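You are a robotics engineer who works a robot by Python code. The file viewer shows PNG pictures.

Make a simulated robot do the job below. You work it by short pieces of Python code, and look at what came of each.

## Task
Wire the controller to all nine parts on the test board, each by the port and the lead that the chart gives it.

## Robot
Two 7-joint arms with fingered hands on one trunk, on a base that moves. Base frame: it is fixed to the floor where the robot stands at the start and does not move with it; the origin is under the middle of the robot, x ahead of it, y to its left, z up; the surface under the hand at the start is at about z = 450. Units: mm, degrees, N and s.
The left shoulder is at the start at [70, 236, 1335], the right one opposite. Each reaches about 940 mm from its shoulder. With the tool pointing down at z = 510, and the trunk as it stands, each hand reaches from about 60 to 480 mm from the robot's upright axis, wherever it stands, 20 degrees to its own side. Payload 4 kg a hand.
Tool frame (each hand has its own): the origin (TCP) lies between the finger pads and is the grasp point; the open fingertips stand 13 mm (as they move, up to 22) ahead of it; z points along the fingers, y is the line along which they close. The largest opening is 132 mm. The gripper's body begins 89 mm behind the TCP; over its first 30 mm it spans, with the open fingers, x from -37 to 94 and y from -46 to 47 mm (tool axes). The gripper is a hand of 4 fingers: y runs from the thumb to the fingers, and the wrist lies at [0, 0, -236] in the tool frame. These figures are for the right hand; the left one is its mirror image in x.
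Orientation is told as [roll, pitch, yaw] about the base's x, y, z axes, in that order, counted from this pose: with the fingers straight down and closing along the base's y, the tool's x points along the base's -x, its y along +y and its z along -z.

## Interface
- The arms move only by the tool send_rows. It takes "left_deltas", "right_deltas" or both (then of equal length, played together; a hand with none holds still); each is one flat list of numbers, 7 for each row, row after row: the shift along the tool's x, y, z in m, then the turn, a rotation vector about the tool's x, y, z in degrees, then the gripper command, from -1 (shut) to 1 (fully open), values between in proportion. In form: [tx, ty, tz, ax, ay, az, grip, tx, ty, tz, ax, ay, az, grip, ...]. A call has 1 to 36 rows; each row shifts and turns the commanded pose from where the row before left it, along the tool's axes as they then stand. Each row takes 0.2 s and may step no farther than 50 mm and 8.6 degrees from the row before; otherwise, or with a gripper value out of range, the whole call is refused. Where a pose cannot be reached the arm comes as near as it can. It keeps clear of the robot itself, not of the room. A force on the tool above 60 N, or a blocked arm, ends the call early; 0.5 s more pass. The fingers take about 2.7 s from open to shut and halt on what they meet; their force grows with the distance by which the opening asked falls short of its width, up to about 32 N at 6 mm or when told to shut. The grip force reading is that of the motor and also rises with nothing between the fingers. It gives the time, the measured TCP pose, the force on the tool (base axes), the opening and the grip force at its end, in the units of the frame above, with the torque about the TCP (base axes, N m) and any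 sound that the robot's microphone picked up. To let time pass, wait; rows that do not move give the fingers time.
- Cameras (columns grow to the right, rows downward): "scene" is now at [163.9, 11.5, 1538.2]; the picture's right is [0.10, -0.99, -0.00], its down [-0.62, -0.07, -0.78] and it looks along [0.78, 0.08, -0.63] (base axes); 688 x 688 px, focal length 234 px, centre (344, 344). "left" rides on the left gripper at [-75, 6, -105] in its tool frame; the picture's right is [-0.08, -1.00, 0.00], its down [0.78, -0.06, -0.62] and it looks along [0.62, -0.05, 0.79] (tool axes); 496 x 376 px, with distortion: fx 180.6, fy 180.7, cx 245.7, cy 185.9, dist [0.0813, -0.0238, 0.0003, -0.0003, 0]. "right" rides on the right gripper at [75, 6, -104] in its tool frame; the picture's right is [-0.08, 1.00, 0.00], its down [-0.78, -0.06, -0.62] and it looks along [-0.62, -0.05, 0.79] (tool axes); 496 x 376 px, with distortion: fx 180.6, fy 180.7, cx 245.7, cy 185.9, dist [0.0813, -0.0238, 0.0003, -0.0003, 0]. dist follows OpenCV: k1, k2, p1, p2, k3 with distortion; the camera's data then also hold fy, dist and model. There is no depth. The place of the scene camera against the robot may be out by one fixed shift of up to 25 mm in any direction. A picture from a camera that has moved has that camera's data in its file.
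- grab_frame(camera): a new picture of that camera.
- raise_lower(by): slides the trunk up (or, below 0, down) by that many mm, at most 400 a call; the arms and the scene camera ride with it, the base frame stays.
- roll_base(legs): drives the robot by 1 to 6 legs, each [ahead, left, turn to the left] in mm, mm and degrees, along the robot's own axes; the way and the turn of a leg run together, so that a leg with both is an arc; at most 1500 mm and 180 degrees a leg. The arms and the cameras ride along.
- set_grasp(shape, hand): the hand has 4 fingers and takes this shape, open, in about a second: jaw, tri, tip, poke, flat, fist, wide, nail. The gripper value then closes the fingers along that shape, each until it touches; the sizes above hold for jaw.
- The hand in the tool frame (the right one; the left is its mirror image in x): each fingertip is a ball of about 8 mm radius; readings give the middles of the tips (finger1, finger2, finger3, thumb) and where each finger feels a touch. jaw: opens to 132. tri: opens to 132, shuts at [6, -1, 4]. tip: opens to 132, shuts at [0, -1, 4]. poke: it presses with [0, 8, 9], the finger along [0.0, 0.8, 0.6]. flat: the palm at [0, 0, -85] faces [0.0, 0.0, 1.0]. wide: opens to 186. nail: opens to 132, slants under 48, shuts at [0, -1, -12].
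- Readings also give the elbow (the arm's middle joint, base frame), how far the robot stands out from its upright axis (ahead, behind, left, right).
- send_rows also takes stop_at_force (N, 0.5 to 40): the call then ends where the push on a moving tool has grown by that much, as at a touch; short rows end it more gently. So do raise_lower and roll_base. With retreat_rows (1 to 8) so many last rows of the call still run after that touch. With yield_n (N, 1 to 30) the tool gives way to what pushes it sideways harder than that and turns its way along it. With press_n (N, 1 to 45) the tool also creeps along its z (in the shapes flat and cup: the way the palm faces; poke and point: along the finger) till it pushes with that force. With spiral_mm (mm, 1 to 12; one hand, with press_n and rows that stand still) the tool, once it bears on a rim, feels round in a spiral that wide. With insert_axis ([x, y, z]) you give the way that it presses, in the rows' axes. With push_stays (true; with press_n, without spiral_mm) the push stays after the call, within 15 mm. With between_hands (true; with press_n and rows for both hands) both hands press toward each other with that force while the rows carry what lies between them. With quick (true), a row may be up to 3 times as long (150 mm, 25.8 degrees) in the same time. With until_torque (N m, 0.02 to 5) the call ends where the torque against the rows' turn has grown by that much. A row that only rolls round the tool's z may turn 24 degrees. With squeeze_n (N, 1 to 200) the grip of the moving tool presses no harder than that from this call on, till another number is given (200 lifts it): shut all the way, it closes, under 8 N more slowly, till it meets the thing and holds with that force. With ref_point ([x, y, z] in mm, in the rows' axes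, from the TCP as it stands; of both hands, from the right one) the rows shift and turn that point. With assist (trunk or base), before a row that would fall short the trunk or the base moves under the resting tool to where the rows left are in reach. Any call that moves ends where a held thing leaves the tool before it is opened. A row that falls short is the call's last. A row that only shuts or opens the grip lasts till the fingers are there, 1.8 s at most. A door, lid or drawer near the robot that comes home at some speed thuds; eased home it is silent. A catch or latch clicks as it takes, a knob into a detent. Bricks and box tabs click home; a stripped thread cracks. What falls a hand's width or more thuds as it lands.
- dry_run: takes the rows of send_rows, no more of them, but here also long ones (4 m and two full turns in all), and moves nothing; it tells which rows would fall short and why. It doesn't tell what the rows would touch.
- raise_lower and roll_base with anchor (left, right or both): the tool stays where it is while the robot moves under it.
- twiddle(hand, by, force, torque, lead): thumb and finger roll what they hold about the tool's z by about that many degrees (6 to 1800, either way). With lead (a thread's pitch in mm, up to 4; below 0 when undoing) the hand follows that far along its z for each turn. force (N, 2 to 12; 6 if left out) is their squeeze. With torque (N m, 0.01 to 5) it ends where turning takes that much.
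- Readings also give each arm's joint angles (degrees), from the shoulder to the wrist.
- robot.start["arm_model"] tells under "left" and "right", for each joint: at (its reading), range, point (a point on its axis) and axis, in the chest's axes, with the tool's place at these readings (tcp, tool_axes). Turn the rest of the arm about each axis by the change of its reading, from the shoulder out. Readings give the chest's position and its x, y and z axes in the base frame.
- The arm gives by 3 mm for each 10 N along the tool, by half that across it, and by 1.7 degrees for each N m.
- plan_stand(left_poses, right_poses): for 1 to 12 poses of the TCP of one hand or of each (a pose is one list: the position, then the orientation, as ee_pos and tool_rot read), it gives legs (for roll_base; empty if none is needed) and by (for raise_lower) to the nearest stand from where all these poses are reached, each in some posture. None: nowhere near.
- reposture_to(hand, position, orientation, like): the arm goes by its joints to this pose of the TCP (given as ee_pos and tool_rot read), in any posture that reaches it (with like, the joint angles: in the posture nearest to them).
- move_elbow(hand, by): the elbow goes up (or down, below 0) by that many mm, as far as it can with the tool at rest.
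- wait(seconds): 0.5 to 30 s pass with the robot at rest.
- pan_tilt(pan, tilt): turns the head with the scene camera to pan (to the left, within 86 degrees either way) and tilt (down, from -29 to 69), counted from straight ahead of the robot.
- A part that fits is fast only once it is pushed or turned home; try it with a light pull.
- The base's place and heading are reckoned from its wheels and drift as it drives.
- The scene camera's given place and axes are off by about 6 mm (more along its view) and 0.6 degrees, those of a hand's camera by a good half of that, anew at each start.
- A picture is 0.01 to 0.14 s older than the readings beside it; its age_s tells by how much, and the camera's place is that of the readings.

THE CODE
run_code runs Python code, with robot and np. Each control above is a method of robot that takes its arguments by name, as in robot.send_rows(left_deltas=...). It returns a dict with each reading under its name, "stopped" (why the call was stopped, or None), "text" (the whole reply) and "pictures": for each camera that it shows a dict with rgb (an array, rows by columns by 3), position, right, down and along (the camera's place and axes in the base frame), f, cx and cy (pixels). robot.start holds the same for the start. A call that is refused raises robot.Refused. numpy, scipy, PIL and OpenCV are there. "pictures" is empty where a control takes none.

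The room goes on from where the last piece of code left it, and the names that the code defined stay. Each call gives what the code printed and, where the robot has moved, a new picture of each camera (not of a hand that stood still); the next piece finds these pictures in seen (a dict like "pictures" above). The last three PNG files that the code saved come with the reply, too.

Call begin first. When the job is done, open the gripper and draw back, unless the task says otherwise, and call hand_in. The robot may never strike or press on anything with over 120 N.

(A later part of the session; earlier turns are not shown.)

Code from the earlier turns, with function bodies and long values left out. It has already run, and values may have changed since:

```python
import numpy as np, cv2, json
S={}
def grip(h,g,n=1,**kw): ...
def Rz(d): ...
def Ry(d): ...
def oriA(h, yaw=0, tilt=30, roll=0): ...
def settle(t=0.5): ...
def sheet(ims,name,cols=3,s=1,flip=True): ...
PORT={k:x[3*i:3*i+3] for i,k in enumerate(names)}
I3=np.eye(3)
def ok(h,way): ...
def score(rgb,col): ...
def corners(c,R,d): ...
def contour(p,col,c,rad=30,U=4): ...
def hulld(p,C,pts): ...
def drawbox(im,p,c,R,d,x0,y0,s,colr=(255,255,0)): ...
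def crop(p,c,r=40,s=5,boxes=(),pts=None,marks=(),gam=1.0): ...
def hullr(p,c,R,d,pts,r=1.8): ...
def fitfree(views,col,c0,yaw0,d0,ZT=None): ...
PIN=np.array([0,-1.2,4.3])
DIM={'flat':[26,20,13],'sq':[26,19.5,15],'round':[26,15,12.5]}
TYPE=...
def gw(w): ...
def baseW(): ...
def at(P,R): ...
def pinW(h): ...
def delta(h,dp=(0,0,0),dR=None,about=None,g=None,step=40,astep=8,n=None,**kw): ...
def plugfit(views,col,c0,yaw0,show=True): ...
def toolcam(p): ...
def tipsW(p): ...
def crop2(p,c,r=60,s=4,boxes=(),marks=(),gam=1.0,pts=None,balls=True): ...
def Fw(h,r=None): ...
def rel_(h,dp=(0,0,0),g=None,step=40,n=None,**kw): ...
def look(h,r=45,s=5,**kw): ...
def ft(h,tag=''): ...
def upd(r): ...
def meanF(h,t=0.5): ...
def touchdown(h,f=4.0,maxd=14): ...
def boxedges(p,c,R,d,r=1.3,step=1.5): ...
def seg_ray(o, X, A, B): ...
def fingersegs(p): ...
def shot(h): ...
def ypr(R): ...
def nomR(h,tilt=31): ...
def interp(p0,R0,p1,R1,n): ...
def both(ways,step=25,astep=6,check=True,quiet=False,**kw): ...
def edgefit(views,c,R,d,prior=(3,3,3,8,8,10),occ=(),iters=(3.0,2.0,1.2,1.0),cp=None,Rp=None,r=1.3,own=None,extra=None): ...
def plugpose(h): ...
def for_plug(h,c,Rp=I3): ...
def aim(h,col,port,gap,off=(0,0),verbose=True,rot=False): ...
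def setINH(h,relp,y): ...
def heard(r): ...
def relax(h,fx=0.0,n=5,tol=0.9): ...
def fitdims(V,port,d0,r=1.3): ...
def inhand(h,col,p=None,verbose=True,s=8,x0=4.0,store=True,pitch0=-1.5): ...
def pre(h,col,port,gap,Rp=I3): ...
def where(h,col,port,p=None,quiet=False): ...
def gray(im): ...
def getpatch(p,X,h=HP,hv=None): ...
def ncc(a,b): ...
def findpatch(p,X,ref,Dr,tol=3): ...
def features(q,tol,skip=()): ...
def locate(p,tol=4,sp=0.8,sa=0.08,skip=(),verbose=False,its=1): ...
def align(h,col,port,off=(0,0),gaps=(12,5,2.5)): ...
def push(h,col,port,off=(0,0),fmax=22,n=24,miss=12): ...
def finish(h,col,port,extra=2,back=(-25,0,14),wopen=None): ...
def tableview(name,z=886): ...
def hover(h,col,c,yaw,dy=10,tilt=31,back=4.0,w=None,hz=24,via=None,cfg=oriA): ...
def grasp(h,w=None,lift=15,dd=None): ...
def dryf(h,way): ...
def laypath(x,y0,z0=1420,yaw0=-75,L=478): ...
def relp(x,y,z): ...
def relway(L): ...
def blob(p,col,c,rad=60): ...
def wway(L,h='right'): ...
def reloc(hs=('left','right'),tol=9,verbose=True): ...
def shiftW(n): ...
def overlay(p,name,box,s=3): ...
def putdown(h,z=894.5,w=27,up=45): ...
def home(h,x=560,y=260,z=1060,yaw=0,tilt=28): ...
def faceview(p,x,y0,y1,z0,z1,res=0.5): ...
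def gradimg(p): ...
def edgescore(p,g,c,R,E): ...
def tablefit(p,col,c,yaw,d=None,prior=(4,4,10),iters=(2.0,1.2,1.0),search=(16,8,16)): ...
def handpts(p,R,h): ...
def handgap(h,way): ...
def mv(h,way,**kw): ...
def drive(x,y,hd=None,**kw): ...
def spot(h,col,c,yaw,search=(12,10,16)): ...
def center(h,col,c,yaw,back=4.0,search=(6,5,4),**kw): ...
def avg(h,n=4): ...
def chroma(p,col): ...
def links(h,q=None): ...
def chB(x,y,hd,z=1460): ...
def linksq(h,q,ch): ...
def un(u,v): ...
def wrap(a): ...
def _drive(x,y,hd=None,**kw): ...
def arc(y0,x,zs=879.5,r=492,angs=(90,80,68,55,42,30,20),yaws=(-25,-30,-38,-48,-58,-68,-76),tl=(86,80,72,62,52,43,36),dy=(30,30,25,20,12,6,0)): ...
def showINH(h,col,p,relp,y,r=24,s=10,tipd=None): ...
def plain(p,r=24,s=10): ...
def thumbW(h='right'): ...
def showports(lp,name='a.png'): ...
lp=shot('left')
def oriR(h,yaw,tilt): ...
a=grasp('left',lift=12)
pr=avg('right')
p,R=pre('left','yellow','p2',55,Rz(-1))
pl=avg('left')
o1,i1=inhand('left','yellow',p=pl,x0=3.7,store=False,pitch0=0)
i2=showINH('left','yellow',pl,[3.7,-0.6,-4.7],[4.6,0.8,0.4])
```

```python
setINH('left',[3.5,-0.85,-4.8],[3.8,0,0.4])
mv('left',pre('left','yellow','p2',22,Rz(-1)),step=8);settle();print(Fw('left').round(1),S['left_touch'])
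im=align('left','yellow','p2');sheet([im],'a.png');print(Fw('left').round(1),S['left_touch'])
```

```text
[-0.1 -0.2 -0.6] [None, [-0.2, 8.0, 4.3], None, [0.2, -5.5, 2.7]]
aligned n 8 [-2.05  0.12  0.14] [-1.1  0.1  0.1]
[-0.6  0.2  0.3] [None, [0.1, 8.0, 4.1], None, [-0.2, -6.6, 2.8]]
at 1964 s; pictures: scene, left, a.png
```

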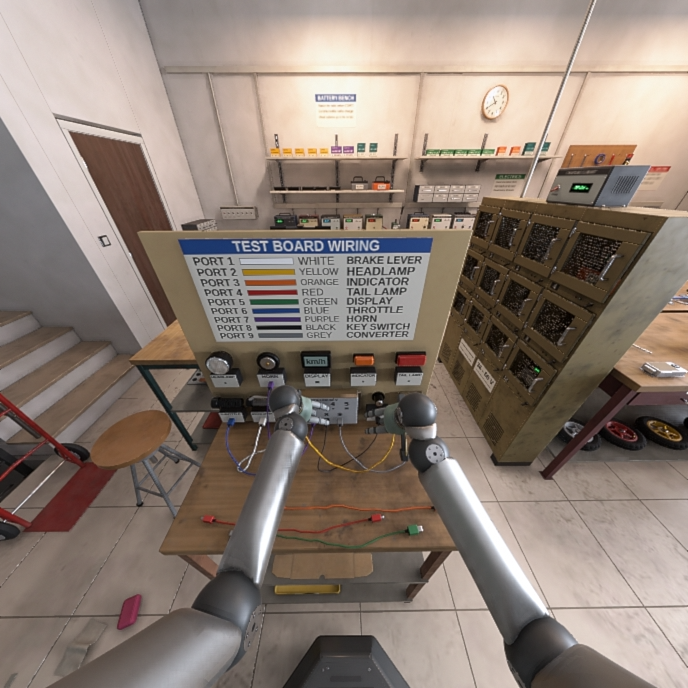

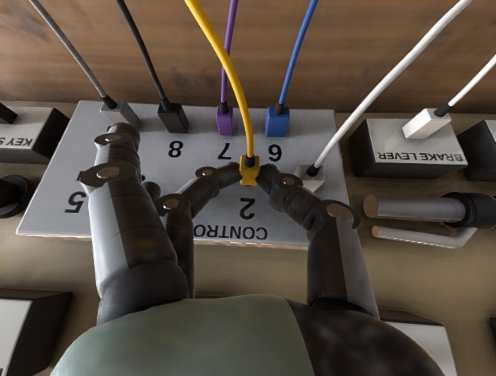

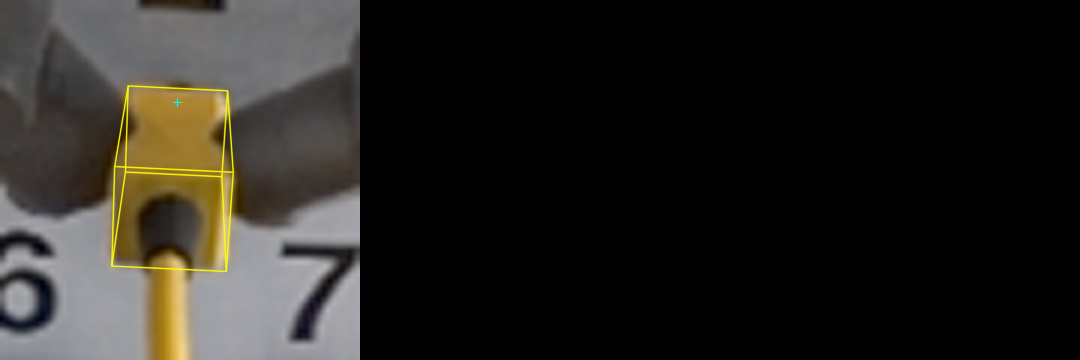

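```python
okk,ims=push('left','yellow','p2',miss=9)
out=[ims[0],ims[len(ims)//2],ims[-1]]
if okk: out.append(finish('left','yellow','p2'))
sheet(out,'a.png',cols=4)
```

```text
8 [-0.9 -0.1  0. ] F [ 0.3  0.2 -0.4] 14  
  8 [ 0.2 -0.7 -0.1] F [-0.2 -0.8 -0.6] 14  
  8 [ 2.  -0.3  0.7] F [-1.9 -1.2 -0.7] 32  
  8 [ 2.5 -0.1  0.6] F [-2.7 -1.2 -0.6] 32  
  8 [ 3.8 -0.4  0.5] F [-5.   0.   0.1] 32  
  8 [ 4.7 -0.2  0.5] F [-6.1 -1.1  0.2] 32  
  8 [ 5.2 -0.3  0.6] F [-8.  -0.1  0.1] 32 idle 
  8 [ 6.1 -0.5  0.5] F [-11.9   0.7   0.7] 32 idle 
  8 [ 6.6 -0.2  0.1] F [-13.7   0.1   1.2] 32 idle 
  8 [ 7.  -0.2  0.2] F [-15.7   0.2   1.1] 32 idle 
  8 [ 8.3 -0.2 -0. ] F [-17.1   1.2   0.5] 32 idle 
  8 [ 8.6 -0.2 -0.1] F [-18.5   1.9   1.2] 32 idle 
  8 [ 9.5 -0.1 -0.2] F [-21.5   2.    1.5] 32 idle ['heard: snap']
  8 [10.   0.2 -0.4] F [-23.1   0.9   1.1] 32 idle 
depth pushed 10.3 (-25.8 N), free 8.6, pulled 8.3 (2.0 N)
released p2 [ 0.4 -0.7  0.5]
at 1991 s; pictures: scene, left, a.png
```

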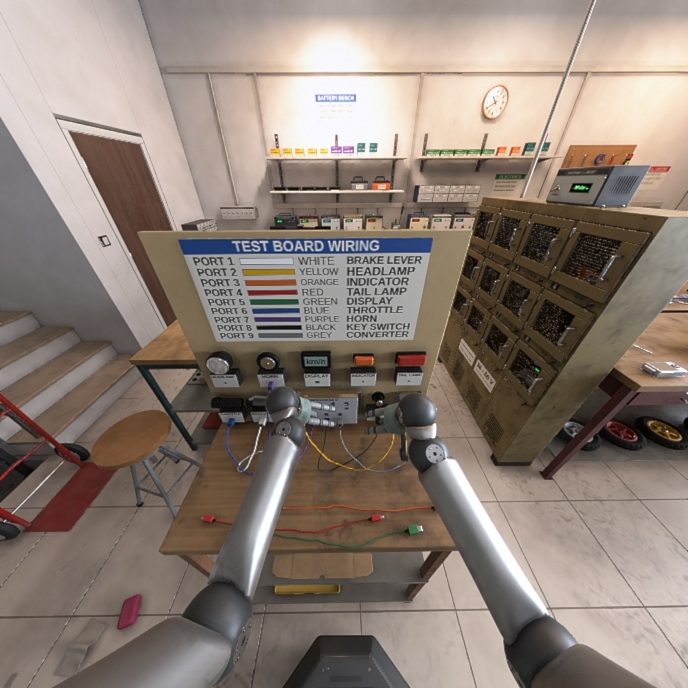

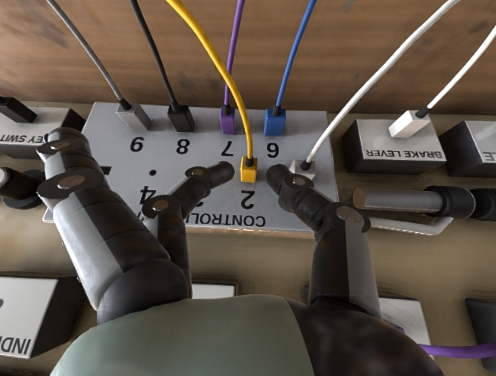

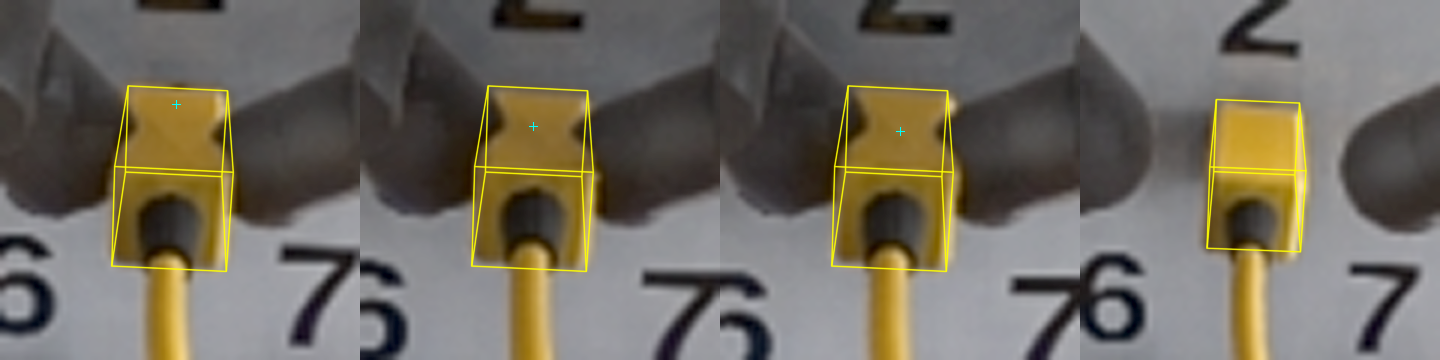

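```python
r=rel_('left',[-50,-8,35],step=8);print(Fw('left').round(1))
mv('left',at([500,35,1100],oriA('left',0,30)),step=15)
mv('left',at([560,-20,1075],oriA('left',25,28)),step=15);settle()
lp=locate(avg('left'));print(lp['n'])
def seat(p,port,col,r=26,s=8):
    c0=PORT[port]-[13,0,0];return crop(p,c0,r=r,s=s,boxes=[(c0,I3,DIM[TYPE[col]])],gam=0.7)
sheet([seat(lp,'p2','yellow'),seat(lp,'p7','purple'),seat(lp,'p1','white')],'a.png')
```

```text
[0.1 0.  0.1]
Traceback (most recent call last):
  File "code209", line 3, in <module>
    mv('left',at([560,-20,1075],oriA('left',25,28)),step=15);settle()
    ~~^^^^^^^^^^^^^^^^^^^^^^^^^^^^^^^^^^^^^^^^^^^^^^^^^^^^^^
  File "code97", line 17, in mv
    if g<65: raise RuntimeError('hands too near: %.0f'%g)
             ^^^^^^^^^^^^^^^^^^^^^^^^^^^^^^^^^^^^^^^^^^^^
RuntimeError: hands too near: 18
at 1995 s; pictures: scene, left
```

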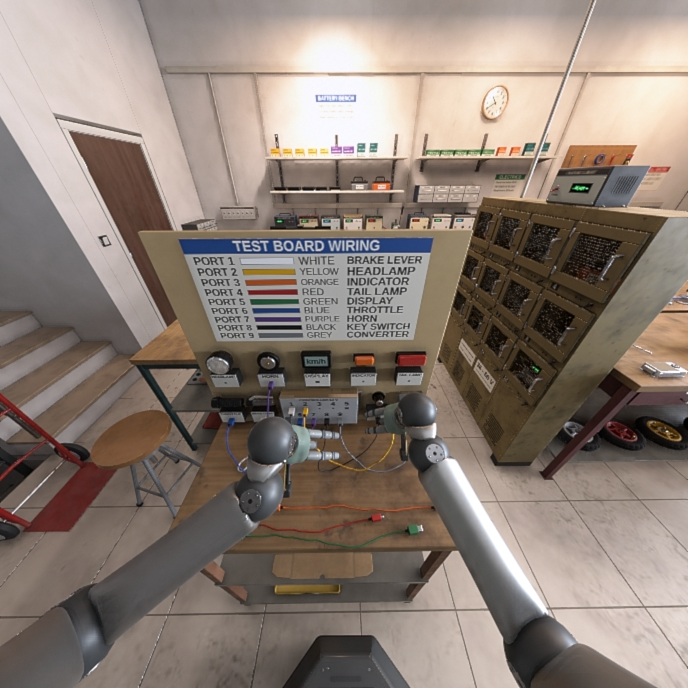

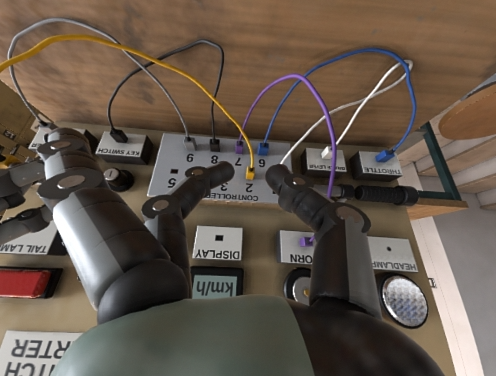

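```python
def seat(p,port,col,r=26,s=8):
    c0=PORT[port]-[13,0,0];return crop(p,c0,r=r,s=s,boxes=[(c0,I3,DIM[TYPE[col]])],gam=0.7)
w=[at([560,35,1110],oriA('left',0,22)),at([640,30,1095],oriA('left',0,8))];print(dryf('left',w))
mv('left',w,step=12,astep=3);settle()
lp=locate(avg('left'));print(lp['n'],lp['dn'].round(2),lp['position'])
sheet([seat(lp,'p2','yellow'),seat(lp,'p7','purple'),seat(lp,'p1','white')],'a.png')
```

```text
every row is in reach
Traceback (most recent call last):
  File "code210", line 4, in <module>
    mv('left',w,step=12,astep=3);settle()
    ~~^^^^^^^^^^^^^^^^^^^^^^^^^^
  File "code97", line 17, in mv
    if g<65: raise RuntimeError('hands too near: %.0f'%g)
             ^^^^^^^^^^^^^^^^^^^^^^^^^^^^^^^^^^^^^^^^^^^^
RuntimeError: hands too near: 64
at 1995 s; pictures: scene
```

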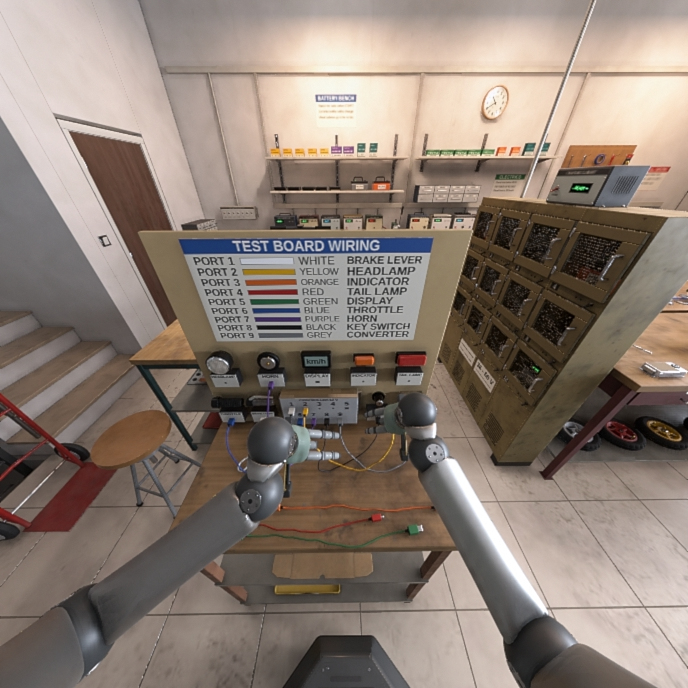

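```python
rel_('right',[0,-20,0],step=10)
w=[at([560,42,1110],oriA('left',0,22)),at([640,42,1095],oriA('left',0,8))]
mv('left',w,step=12,astep=3);settle()
lp=locate(avg('left'));print(lp['n'],lp['dn'].round(2),lp['position'])
sheet([seat(lp,'p2','yellow'),seat(lp,'p7','purple'),seat(lp,'p1','white')],'a.png')
```

```text
13 [ 0.72 -1.    1.2   0.08 -0.11 -0.01] [ 549.88   28.89 1196.14]
at 2000 s; pictures: scene, right, left, a.png
```

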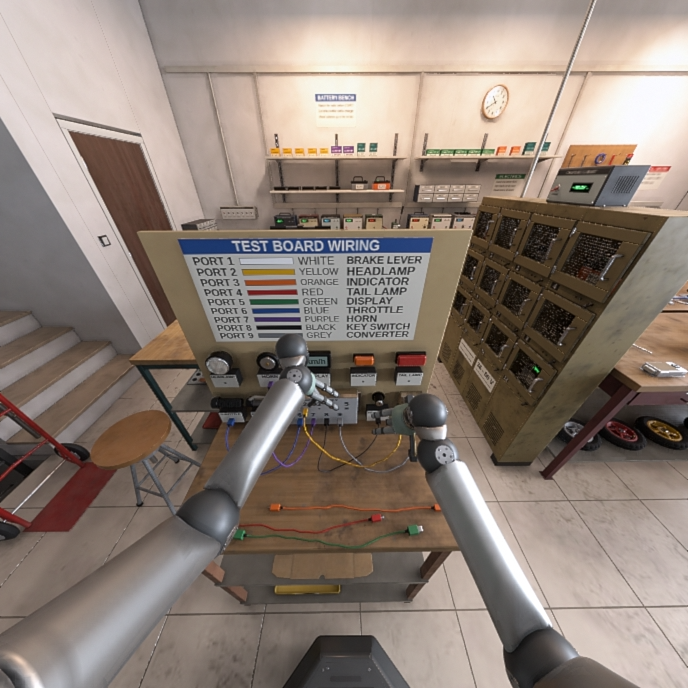

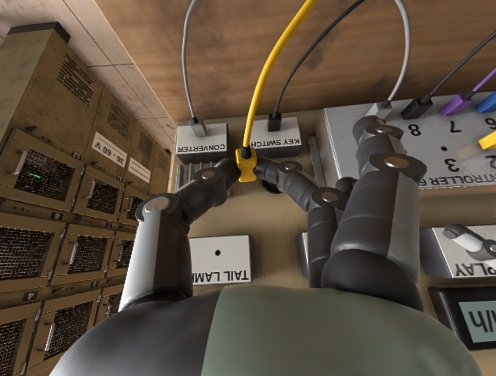

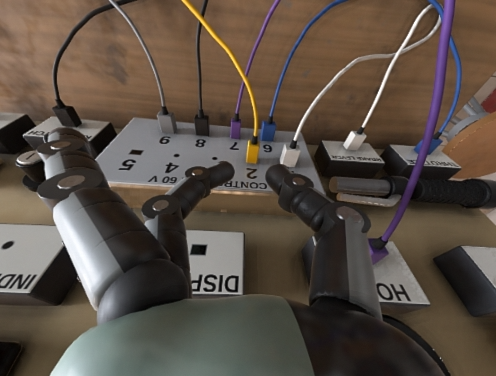

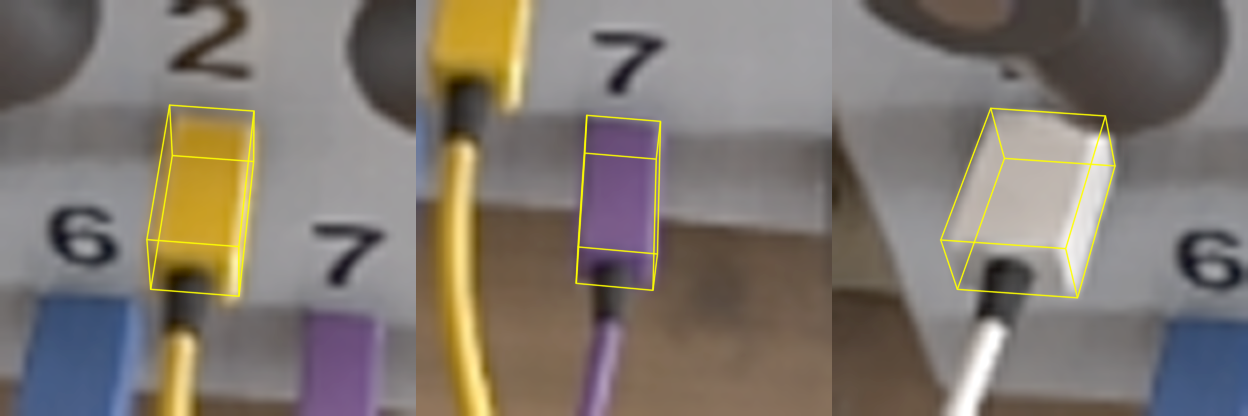

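```python
def regrip(h,port,col,back=7,yawh=7,wopen=None,fpush=18):
    s=-1 if h=='left' else 1;d=DIM[TYPE[col]]
    R=oriA(h,s*yawh,32);P=PORT[port]+[-13-back,0,3.0]
    mv(h,[at(P+[-45,0,28],R)],g=gw(wopen or d[1]+9),step=10,astep=3);settle()
    for dd in ([-14,0,9],[0,0,0]):
        p=locate(shot(h),skip=(port,));o,Rt=toolcam(p);rel_(h,P+dd-(o+Rt@PIN),step=4);settle()
    p=locate(shot(h),skip=(port,));o,Rt=toolcam(p);print('pinch err',(o+Rt@PIN-P).round(1),meanF(h).round(1))
    return seat(p,port,col,r=36,s=6)
mv('left',at([590,42,1085],oriA('left',0,24)),step=12,astep=3)
i0=regrip('left','p2','yellow')
grip('left',gw(6));settle(1);print(S['left_grip_width'],S['left_finger_force'],np.round(S['left_fingertips']),S.get('left_touch'),meanF('left').round(1))
i1=seat(locate(shot('left')),'p2','yellow',r=36,s=6);sheet([i0,i1],'a.png')
```

```text
pinch err [-0.5 -1.9  0.9] [-0.  -0.3 -0. ]
14.5 25.3 [[-23.  79.   3.]
 [ -0.  11.   4.]
 [ 23.  84.   1.]
 [  1. -14.   1.]] [None, [0.7, 5.4, 2.7], None, [0.1, -7.7, 2.6]] [ 1.8  2.  -0.1]
at 2012 s; pictures: scene, left, a.png
```

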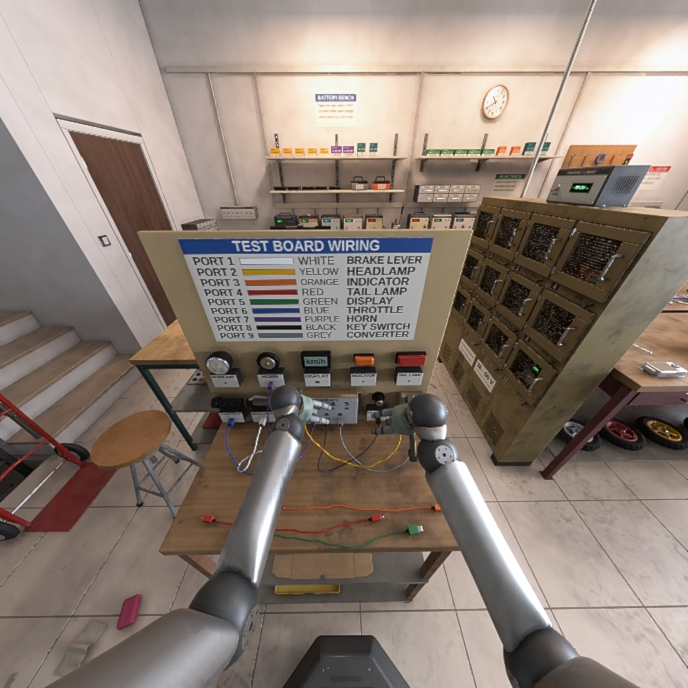

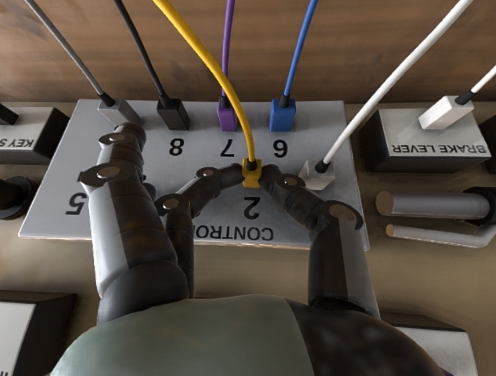

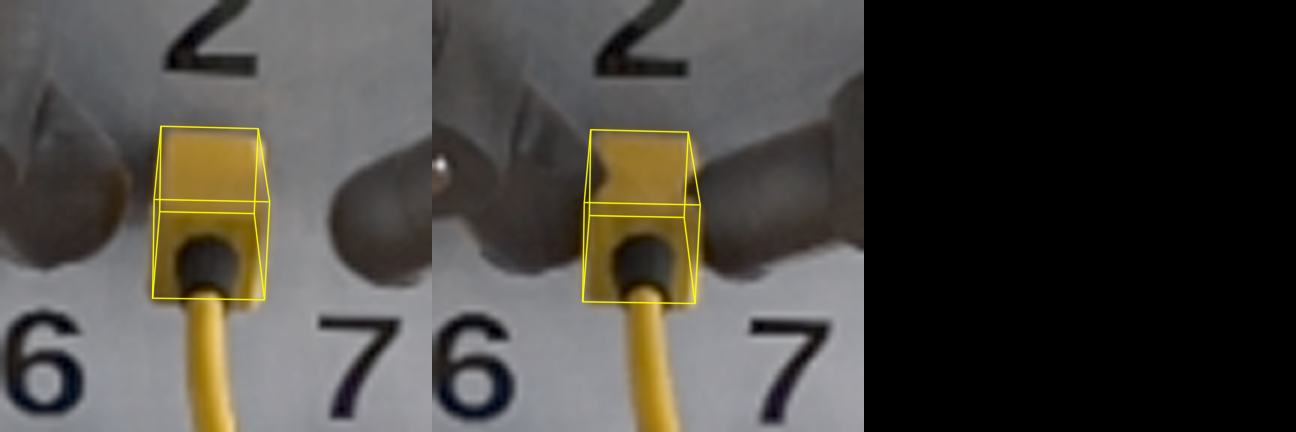

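```python
def presshome(h,port,col,f=17):
    ims=[]
    for i in range(14):
        F=meanF(h);r=rel_(h,[1.5,np.clip(F[1]*0.08,-.3,.3),np.clip(F[2]*0.08,-.3,.3)]);hd=heard(r);F=meanF(h);hd+=heard(S)
        p=locate(shot(h),skip=(port,));o,Rt=toolcam(p);t=S.get(h+'_touch') or [0]*4
        print(' ',(o+Rt@PIN-PORT[port]).round(1),F.round(1),'idle' if t[0] or t[2] else '',hd or '')
        if F[0]<-f: break
    ims.append(seat(p,port,col,r=36,s=6))
    relax(h,tol=1.5);F2=relax(h,3.5,tol=1.0);p=locate(shot(h),skip=(port,));o,Rt=toolcam(p);print('pulled',F2.round(1),(o+Rt@PIN-PORT[port]).round(1));relax(h,tol=1.5)
    grip(h,gw(DIM[TYPE[col]][1]+9));rel_(h,[-25,0,14],step=6);settle()
    ims.append(seat(locate(avg(h)),port,col,r=36,s=6));return ims
sheet(presshome('left','p2','yellow'),'a.png')
```

```text
[-19.8  -1.3   3.2] [-3.1  1.3  0.3]  
  [-19.6  -1.2   3.1] [-5.1  1.6  0.5]  
  [-18.9  -1.2   3.2] [-9.1  2.   1.5]  
  [-17.8  -0.8   3.4] [-10.3   0.9   1. ] idle 
  [-17.6  -0.7   3.4] [-12.6   0.5   1. ] idle 
  [-17.5  -0.7   3.4] [-14.6   0.5   1.2] idle 
  [-17.1  -0.6   3.3] [-19.5   0.3   2.8] idle 
pulled [ 3.4 -0.1  0.1] [-18.9  -0.6   3.8]
at 2036 s; pictures: scene, left, a.png
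```

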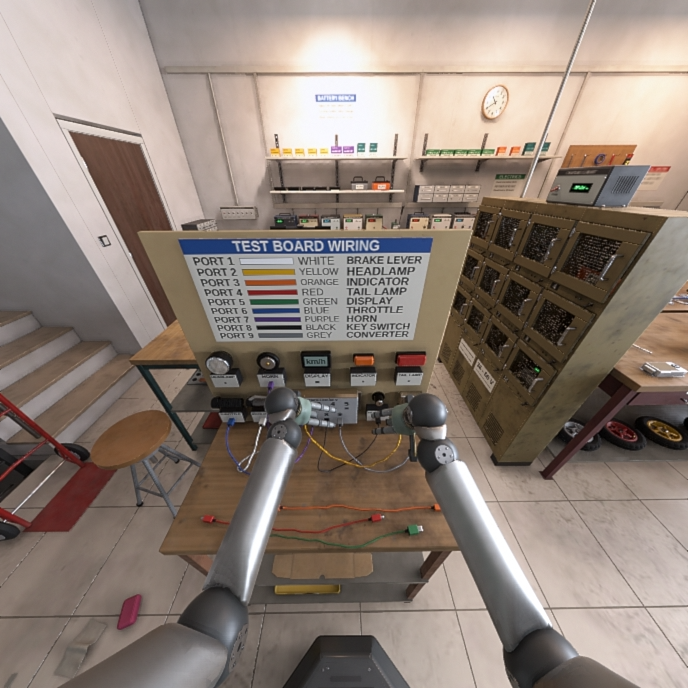

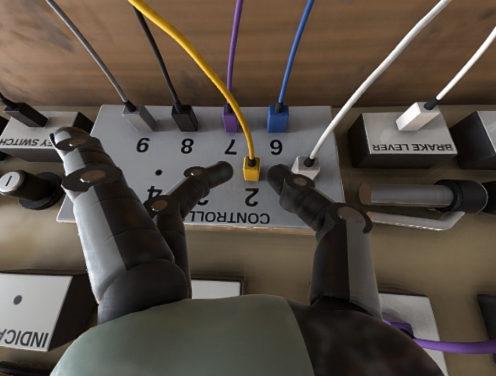

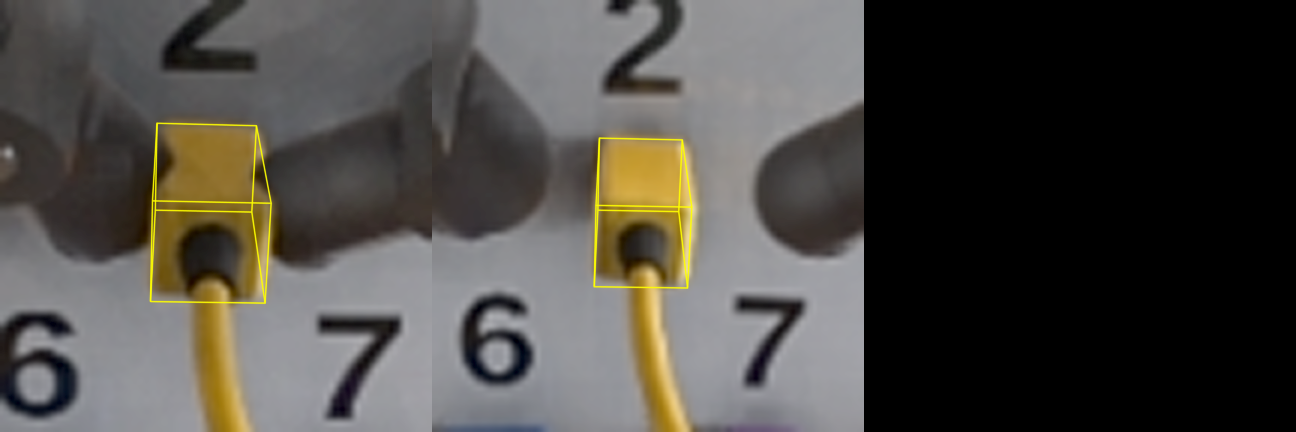

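```python
r=rel_('left',[-45,-8,35],step=8)
mv('left',[at([600,42,1095],oriA('left',0,22)),at([640,42,1095],oriA('left',0,8))],step=12,astep=3);settle()
lp=locate(avg('left'));print(lp['n'],lp['dn'].round(2),lp['position'])
sheet([seat(lp,'p2','yellow',s=6),seat(lp,'p7','purple',s=6),seat(lp,'p1','white',s=6),seat(lp,'p6','blue',s=6),seat(lp,'p8','black',s=6),seat(lp,'p9','grey',s=6),seat(lp,'brake','white',s=6),seat(lp,'thr','blue',s=6)],'a.png',cols=4)
mv('left',[at([560,40,1110],oriA('left',0,22)),at([470,50,1120],oriA('left',0,28)),at([440,200,1120],oriA('left',0,30))],step=20)
```

```text
12 [ 0.41 -0.95  0.73  0.03 -0.03 -0.01] [ 548.02   32.39 1197.6 ]
at 2046 s; pictures: scene, left, a.png
```

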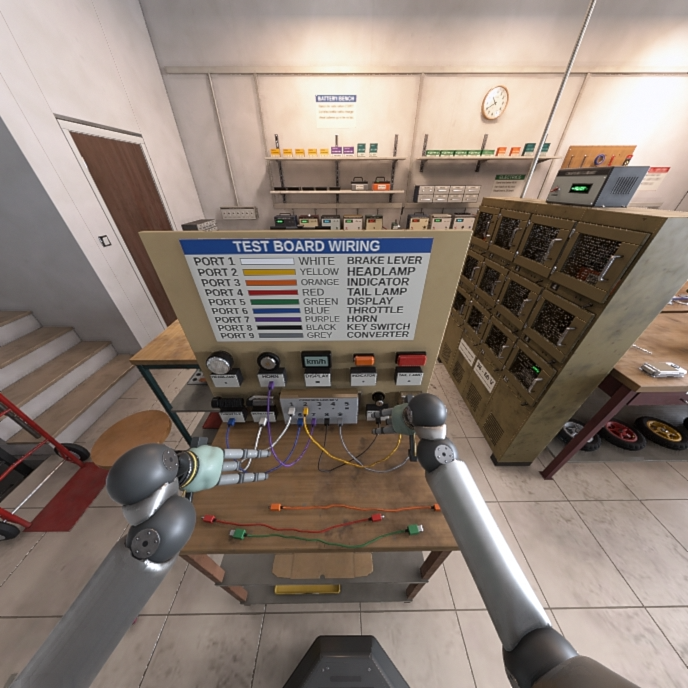

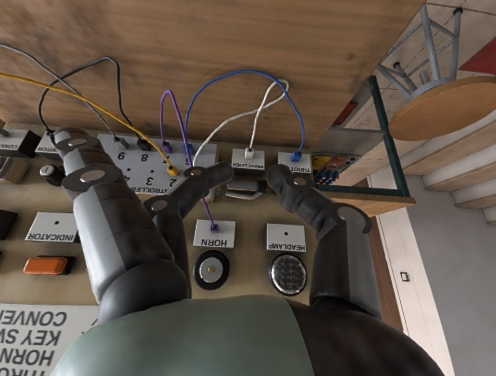

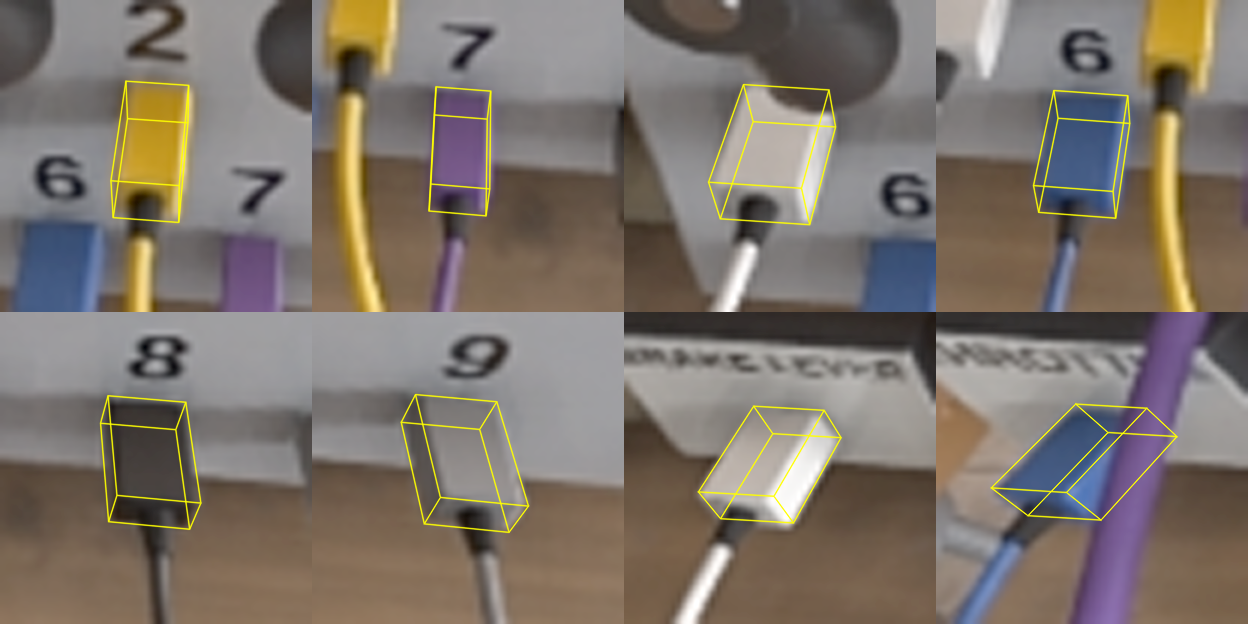

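```python
mv('right',at([545,-225,1130],oriA('right',0,36)),step=15)
drive(-50,100,0);s_a=shot('scene')
rel_('right',[15,0,30],step=10)
drive(-50,270,0);s_b=shot('scene')
drive(-50,440,0);settle();reloc()
print(pinW('right'),Fw('right').round(1),S['stands out'])
sheet([crop(s,np.array([620,130,1040.]),r=70,s=3) for s in (s_a,s_b,shot('scene'))],'a.png',flip=False)
```

```text
right at [ 544.  -226.5 1136.5] err [ 1.6 -2.7  3. ] 0.3 F [-0.7  1.5 -0.5] w 11.1 q [ 13.  16. -29. 124.  14. -97. -71.]  
base (array([-46.43, 104.12]), np.float64(-0.4332455045660879)) 
base (array([-53.98, 270.39]), np.float64(0.0667544954339121)) 
base (array([-48.63, 442.56]), np.float64(-0.4332455045660879)) 
reloc 18 [0.3  1.04 0.15] maxres 2.2 base (array([-47.74, 443.52]), np.float64(-0.5869749099908574))
[ 524.14  304.14 1162.82] [ 0.5  1.1 -0.8] [603.0, 288.0, 465.0, 372.0]
at 2056 s; pictures: scene, right, left, a.png
```

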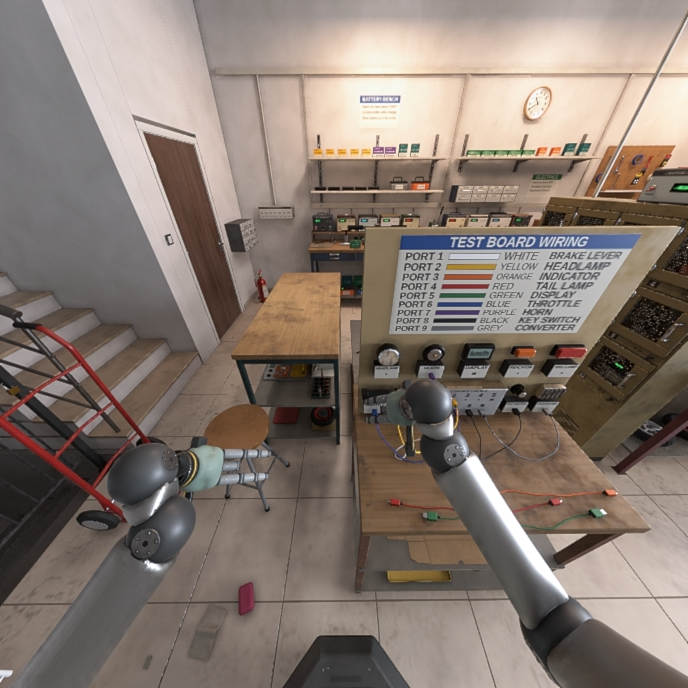

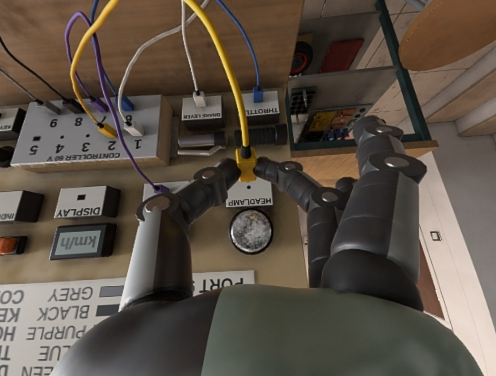

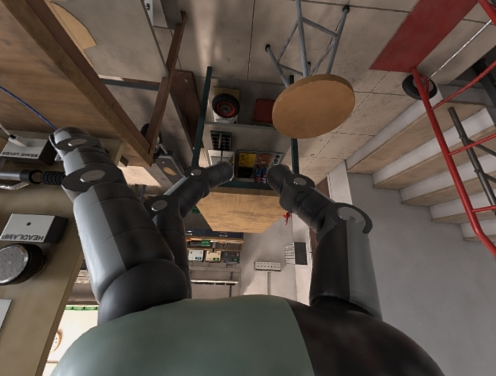

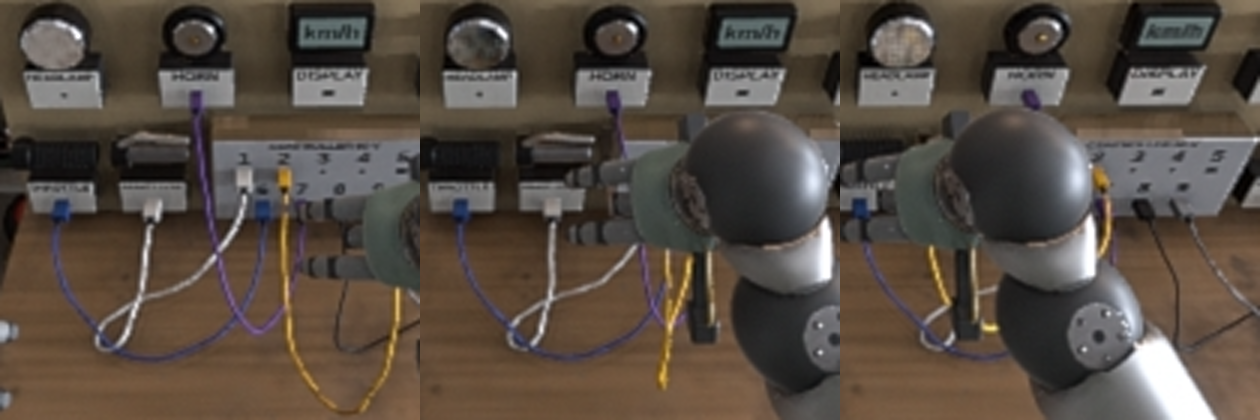

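```python
drive(-15,440,0);settle();reloc(('right',))
mv('right',at([625,300,1128],oriA('right',3,27)),step=12);settle()
pr=avg('right');ims=[]
for x0,p0 in ((2,-6),(2,-10),(0,-8)):
    o,im=inhand('right','yellow',p=pr,x0=x0,store=False,pitch0=p0,s=7);ims.append(im)
ims.append(plain(pr,r=21));sheet(ims,'a.png',cols=4);print(np.round(S['right_joint angles']),S['right_touch'])
```

```text
base (array([-16.54, 442.82]), np.float64(-0.28697490999084607)) 
reloc 18 [-1.45  1.4  -0.17] maxres 1.7 base (array([-16.68, 439.29]), np.float64(-0.11702813443116611))
right in hand [ 2.3  2.4 -4.  -2.  -6.  -2.3]
right in hand [  2.1   2.   -4.9  -4.  -13.9  -1.2]
right in hand [  1.6   1.9  -4.7  -4.6 -13.8  -1. ]
[  24.    2.  -17.  104.   10. -100.  -86.] [None, [-0.2, 8.0, 3.7], None, [-0.3, -5.9, 3.7]]
at 2062 s; pictures: scene, right, left, a.png
```

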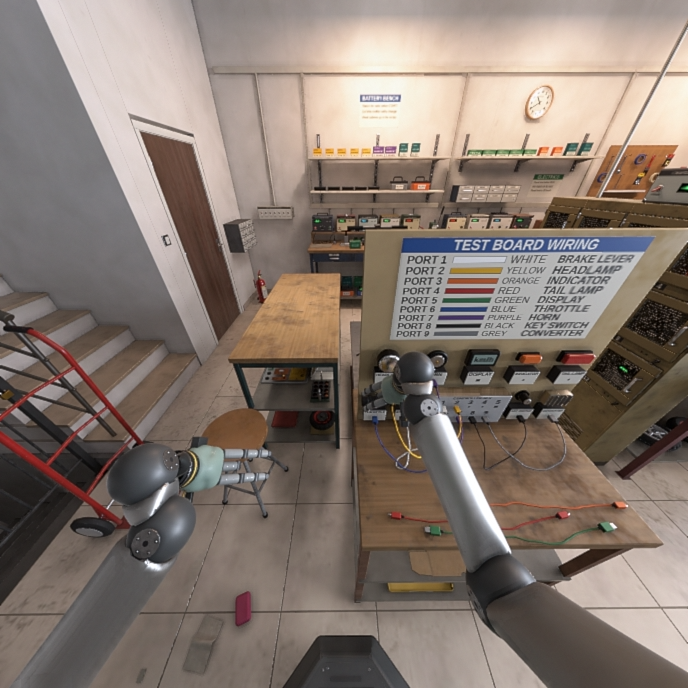

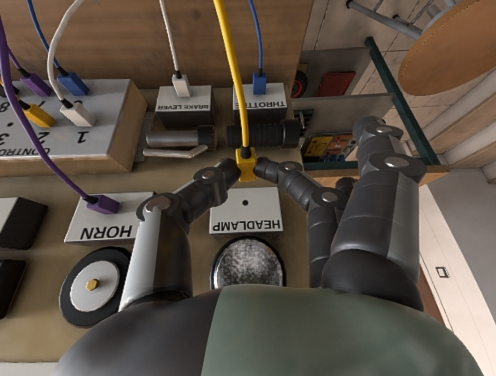

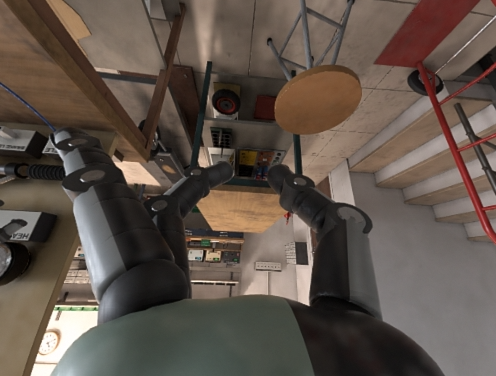

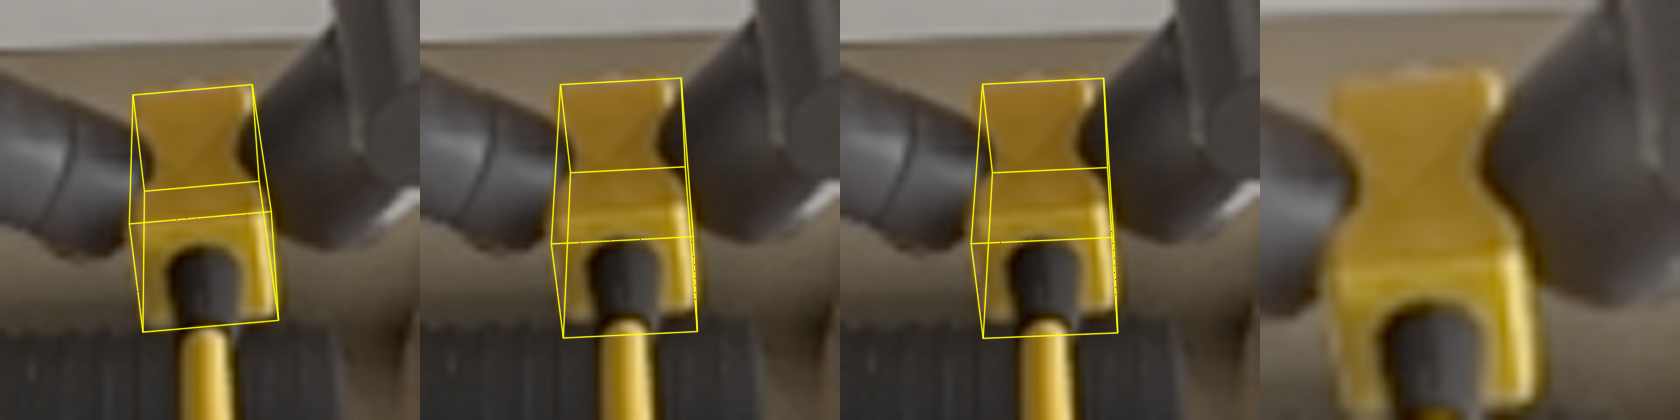

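```python
i0=showINH('right','yellow',pr,[2.0,2.25,-3.4],[-2.5,-5,-2])
mv('right',pre('right','yellow','head',22,Rz(1.5)@Ry(-1)),step=8);settle()
im=align('right','yellow','head');sheet([i0,im],'a.png');print(Fw('right').round(1),S['right_touch'],np.round(S['right_joint angles']))
```

```text
aligned n 4 [-2.98  0.18  0.12] [ 1.1 -0.8 -0.2]
[-0.2  0.1 -0.3] [None, [-1.2, 7.2, 3.6], None, [0.3, -5.7, 3.0]] [ 31.  -4. -10.  91.   9. -95. -90.]
at 2070 s; pictures: scene, right, a.png
```

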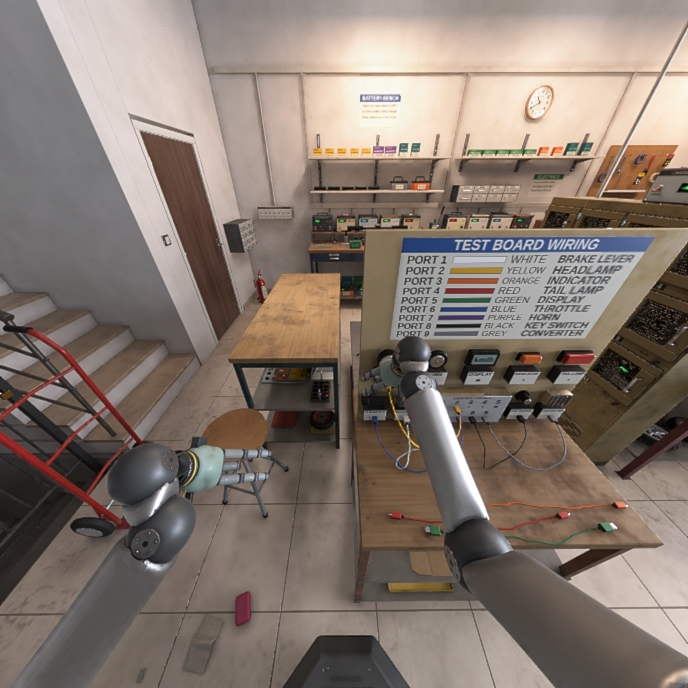

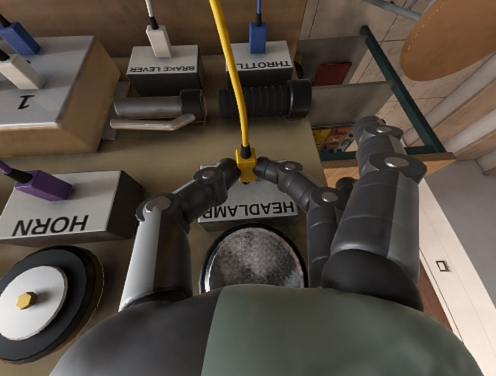

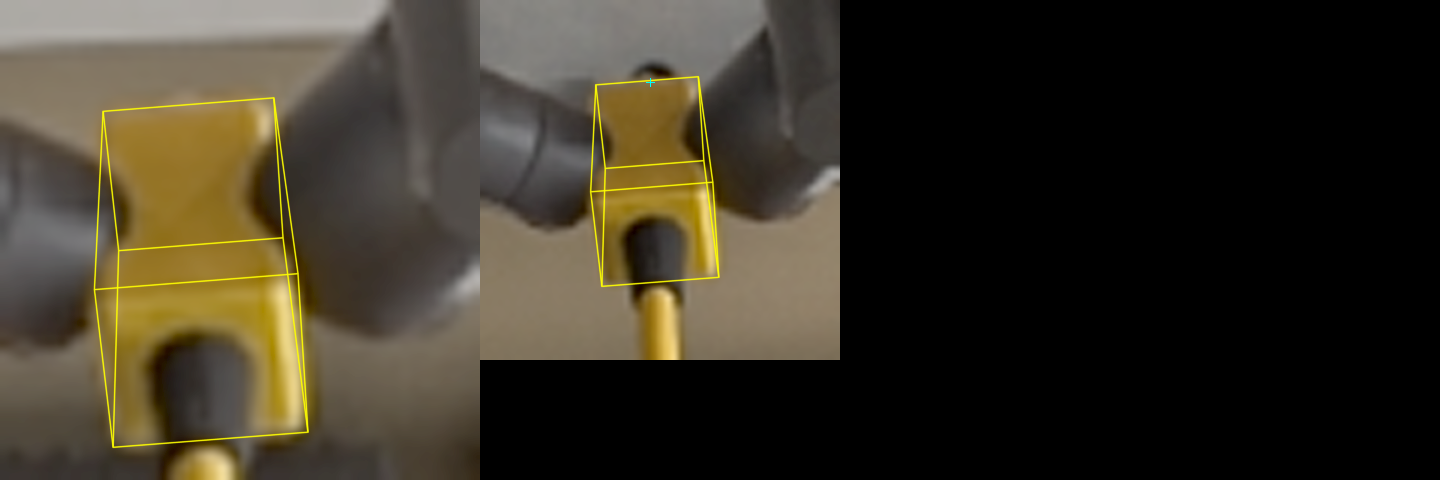

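```python
okk,ims=push('right','yellow','head',miss=9)
out=[ims[0],ims[len(ims)//2],ims[-1]]
if okk: out.append(finish('right','yellow','head',extra=3))
sheet(out,'a.png',cols=4)
```

```text
3 [-1.8  0.2  1.3] F [ 0.1 -0.5 -0. ] 15  
  3 [-0.9 -0.1  0.3] F [-1.  -0.3 -0.3] 14  
  3 [ 0.4 -0.8  0.3] F [-2.1 -0.1 -0.4] 30  
  2 [ 1.4 -1.   0.3] F [-3.9  0.2 -0.3] 32  
  2 [ 2.9 -1.1  0.6] F [-5.5  0.2 -0.6] 32  
  3 [ 3.9 -1.5  0. ] F [-6.6  0.3  0.1] 32  
  2 [ 4.6 -1.1  0.7] F [-9.6  0.2  0. ] 32  
  2 [ 5.  -1.2  1.3] F [-10.4   0.2   0.2] 32  
  1 [ 7.7 -0.8  0.9] F [-8.3 -0.9  0. ] 32  ['heard: snap']
  1 [ 8.8 -1.   1.1] F [-9.1 -0.1 -0.5] 32  
depth pushed 9.9 (-18.8 N), free 8.3, pulled 8.9 (3.6 N)
released head [-0.4 -0.6  0.4]
at 2098 s; pictures: scene, right, a.png
```

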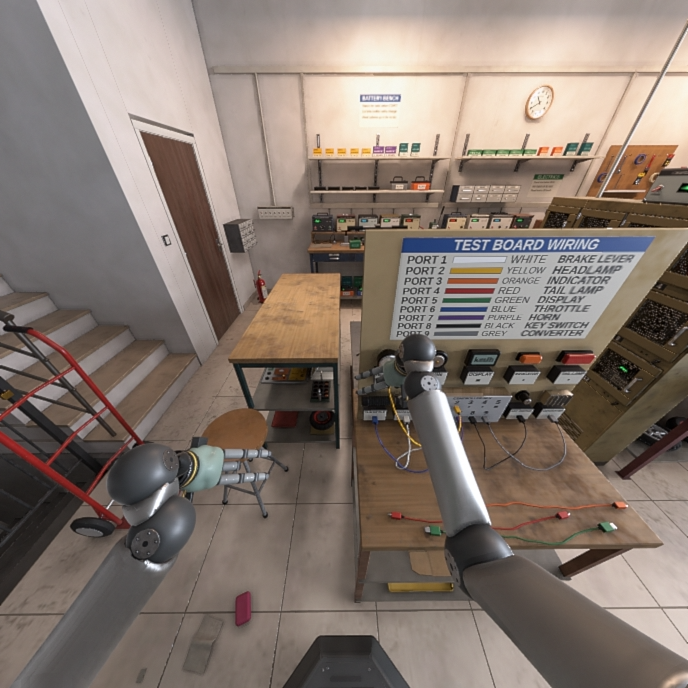

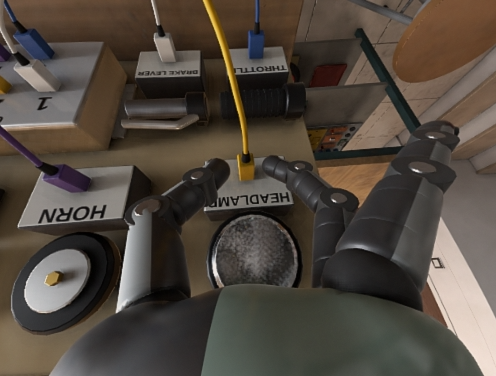

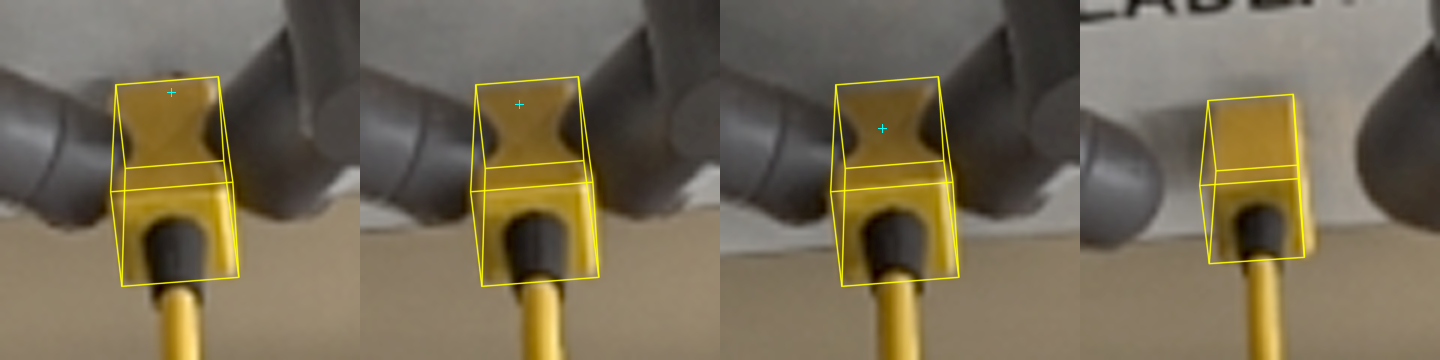

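```python
r=rel_('right',[-50,0,35],step=10);print(Fw('right').round(1))
mv('right',at([600,295,1190],oriA('right',0,40)))
drive(-150,420,0);drive(-130,58,0)
mv('right',at([415,-178,1050],oriA('right',0,30)));mv('left',at([414,295,1050],oriA('left',0,28)));settle();reloc()
mv('right',at([415,-178,990],oriA('right',0,25)));mv('left',at([414,295,990],oriA('left',0,25)));settle()
cT,yT,i1=spot('left','red',[414,295],80)
cH,yH,i2=spot('right','red',[415,-178],-82)
sheet([i1,i2],'a.png');tableview('b.png')
```

```text
[-0.5  0.1  0.4]
base (array([-150.88,  418.57]), np.float64(-0.017028134431171793)) 
base (array([-127.85,   53.09]), np.float64(-0.7170281344311888)) 
right at [ 412.2 -171.4 1055.3] err [-0.7  5.4  1.6] 0.3 F [0.4 1.1 0.8] w 22.3 q [ -0.   4.  -7. 120.  11. -89. -94.]  
left at [ 415.4  291.9 1052.3] err [ 3.4 -1.9 -1.5] 0.2 F [-0.4  0.6 -0.1] w 25.8 q [   5.   11.  -17.  117.   56.  -94. -125.]  
reloc 19 [-0.58 -2.64 -0.1 ] maxres 1.6 base (array([-127.36,   54.31]), np.float64(-0.6195268928213977))
spot red [415.6 298.5 886.1] 81.5
spot red [ 412.7 -172.4  886.1] -82.5
at 2112 s; pictures: scene, right, left, a.png, b.png
```

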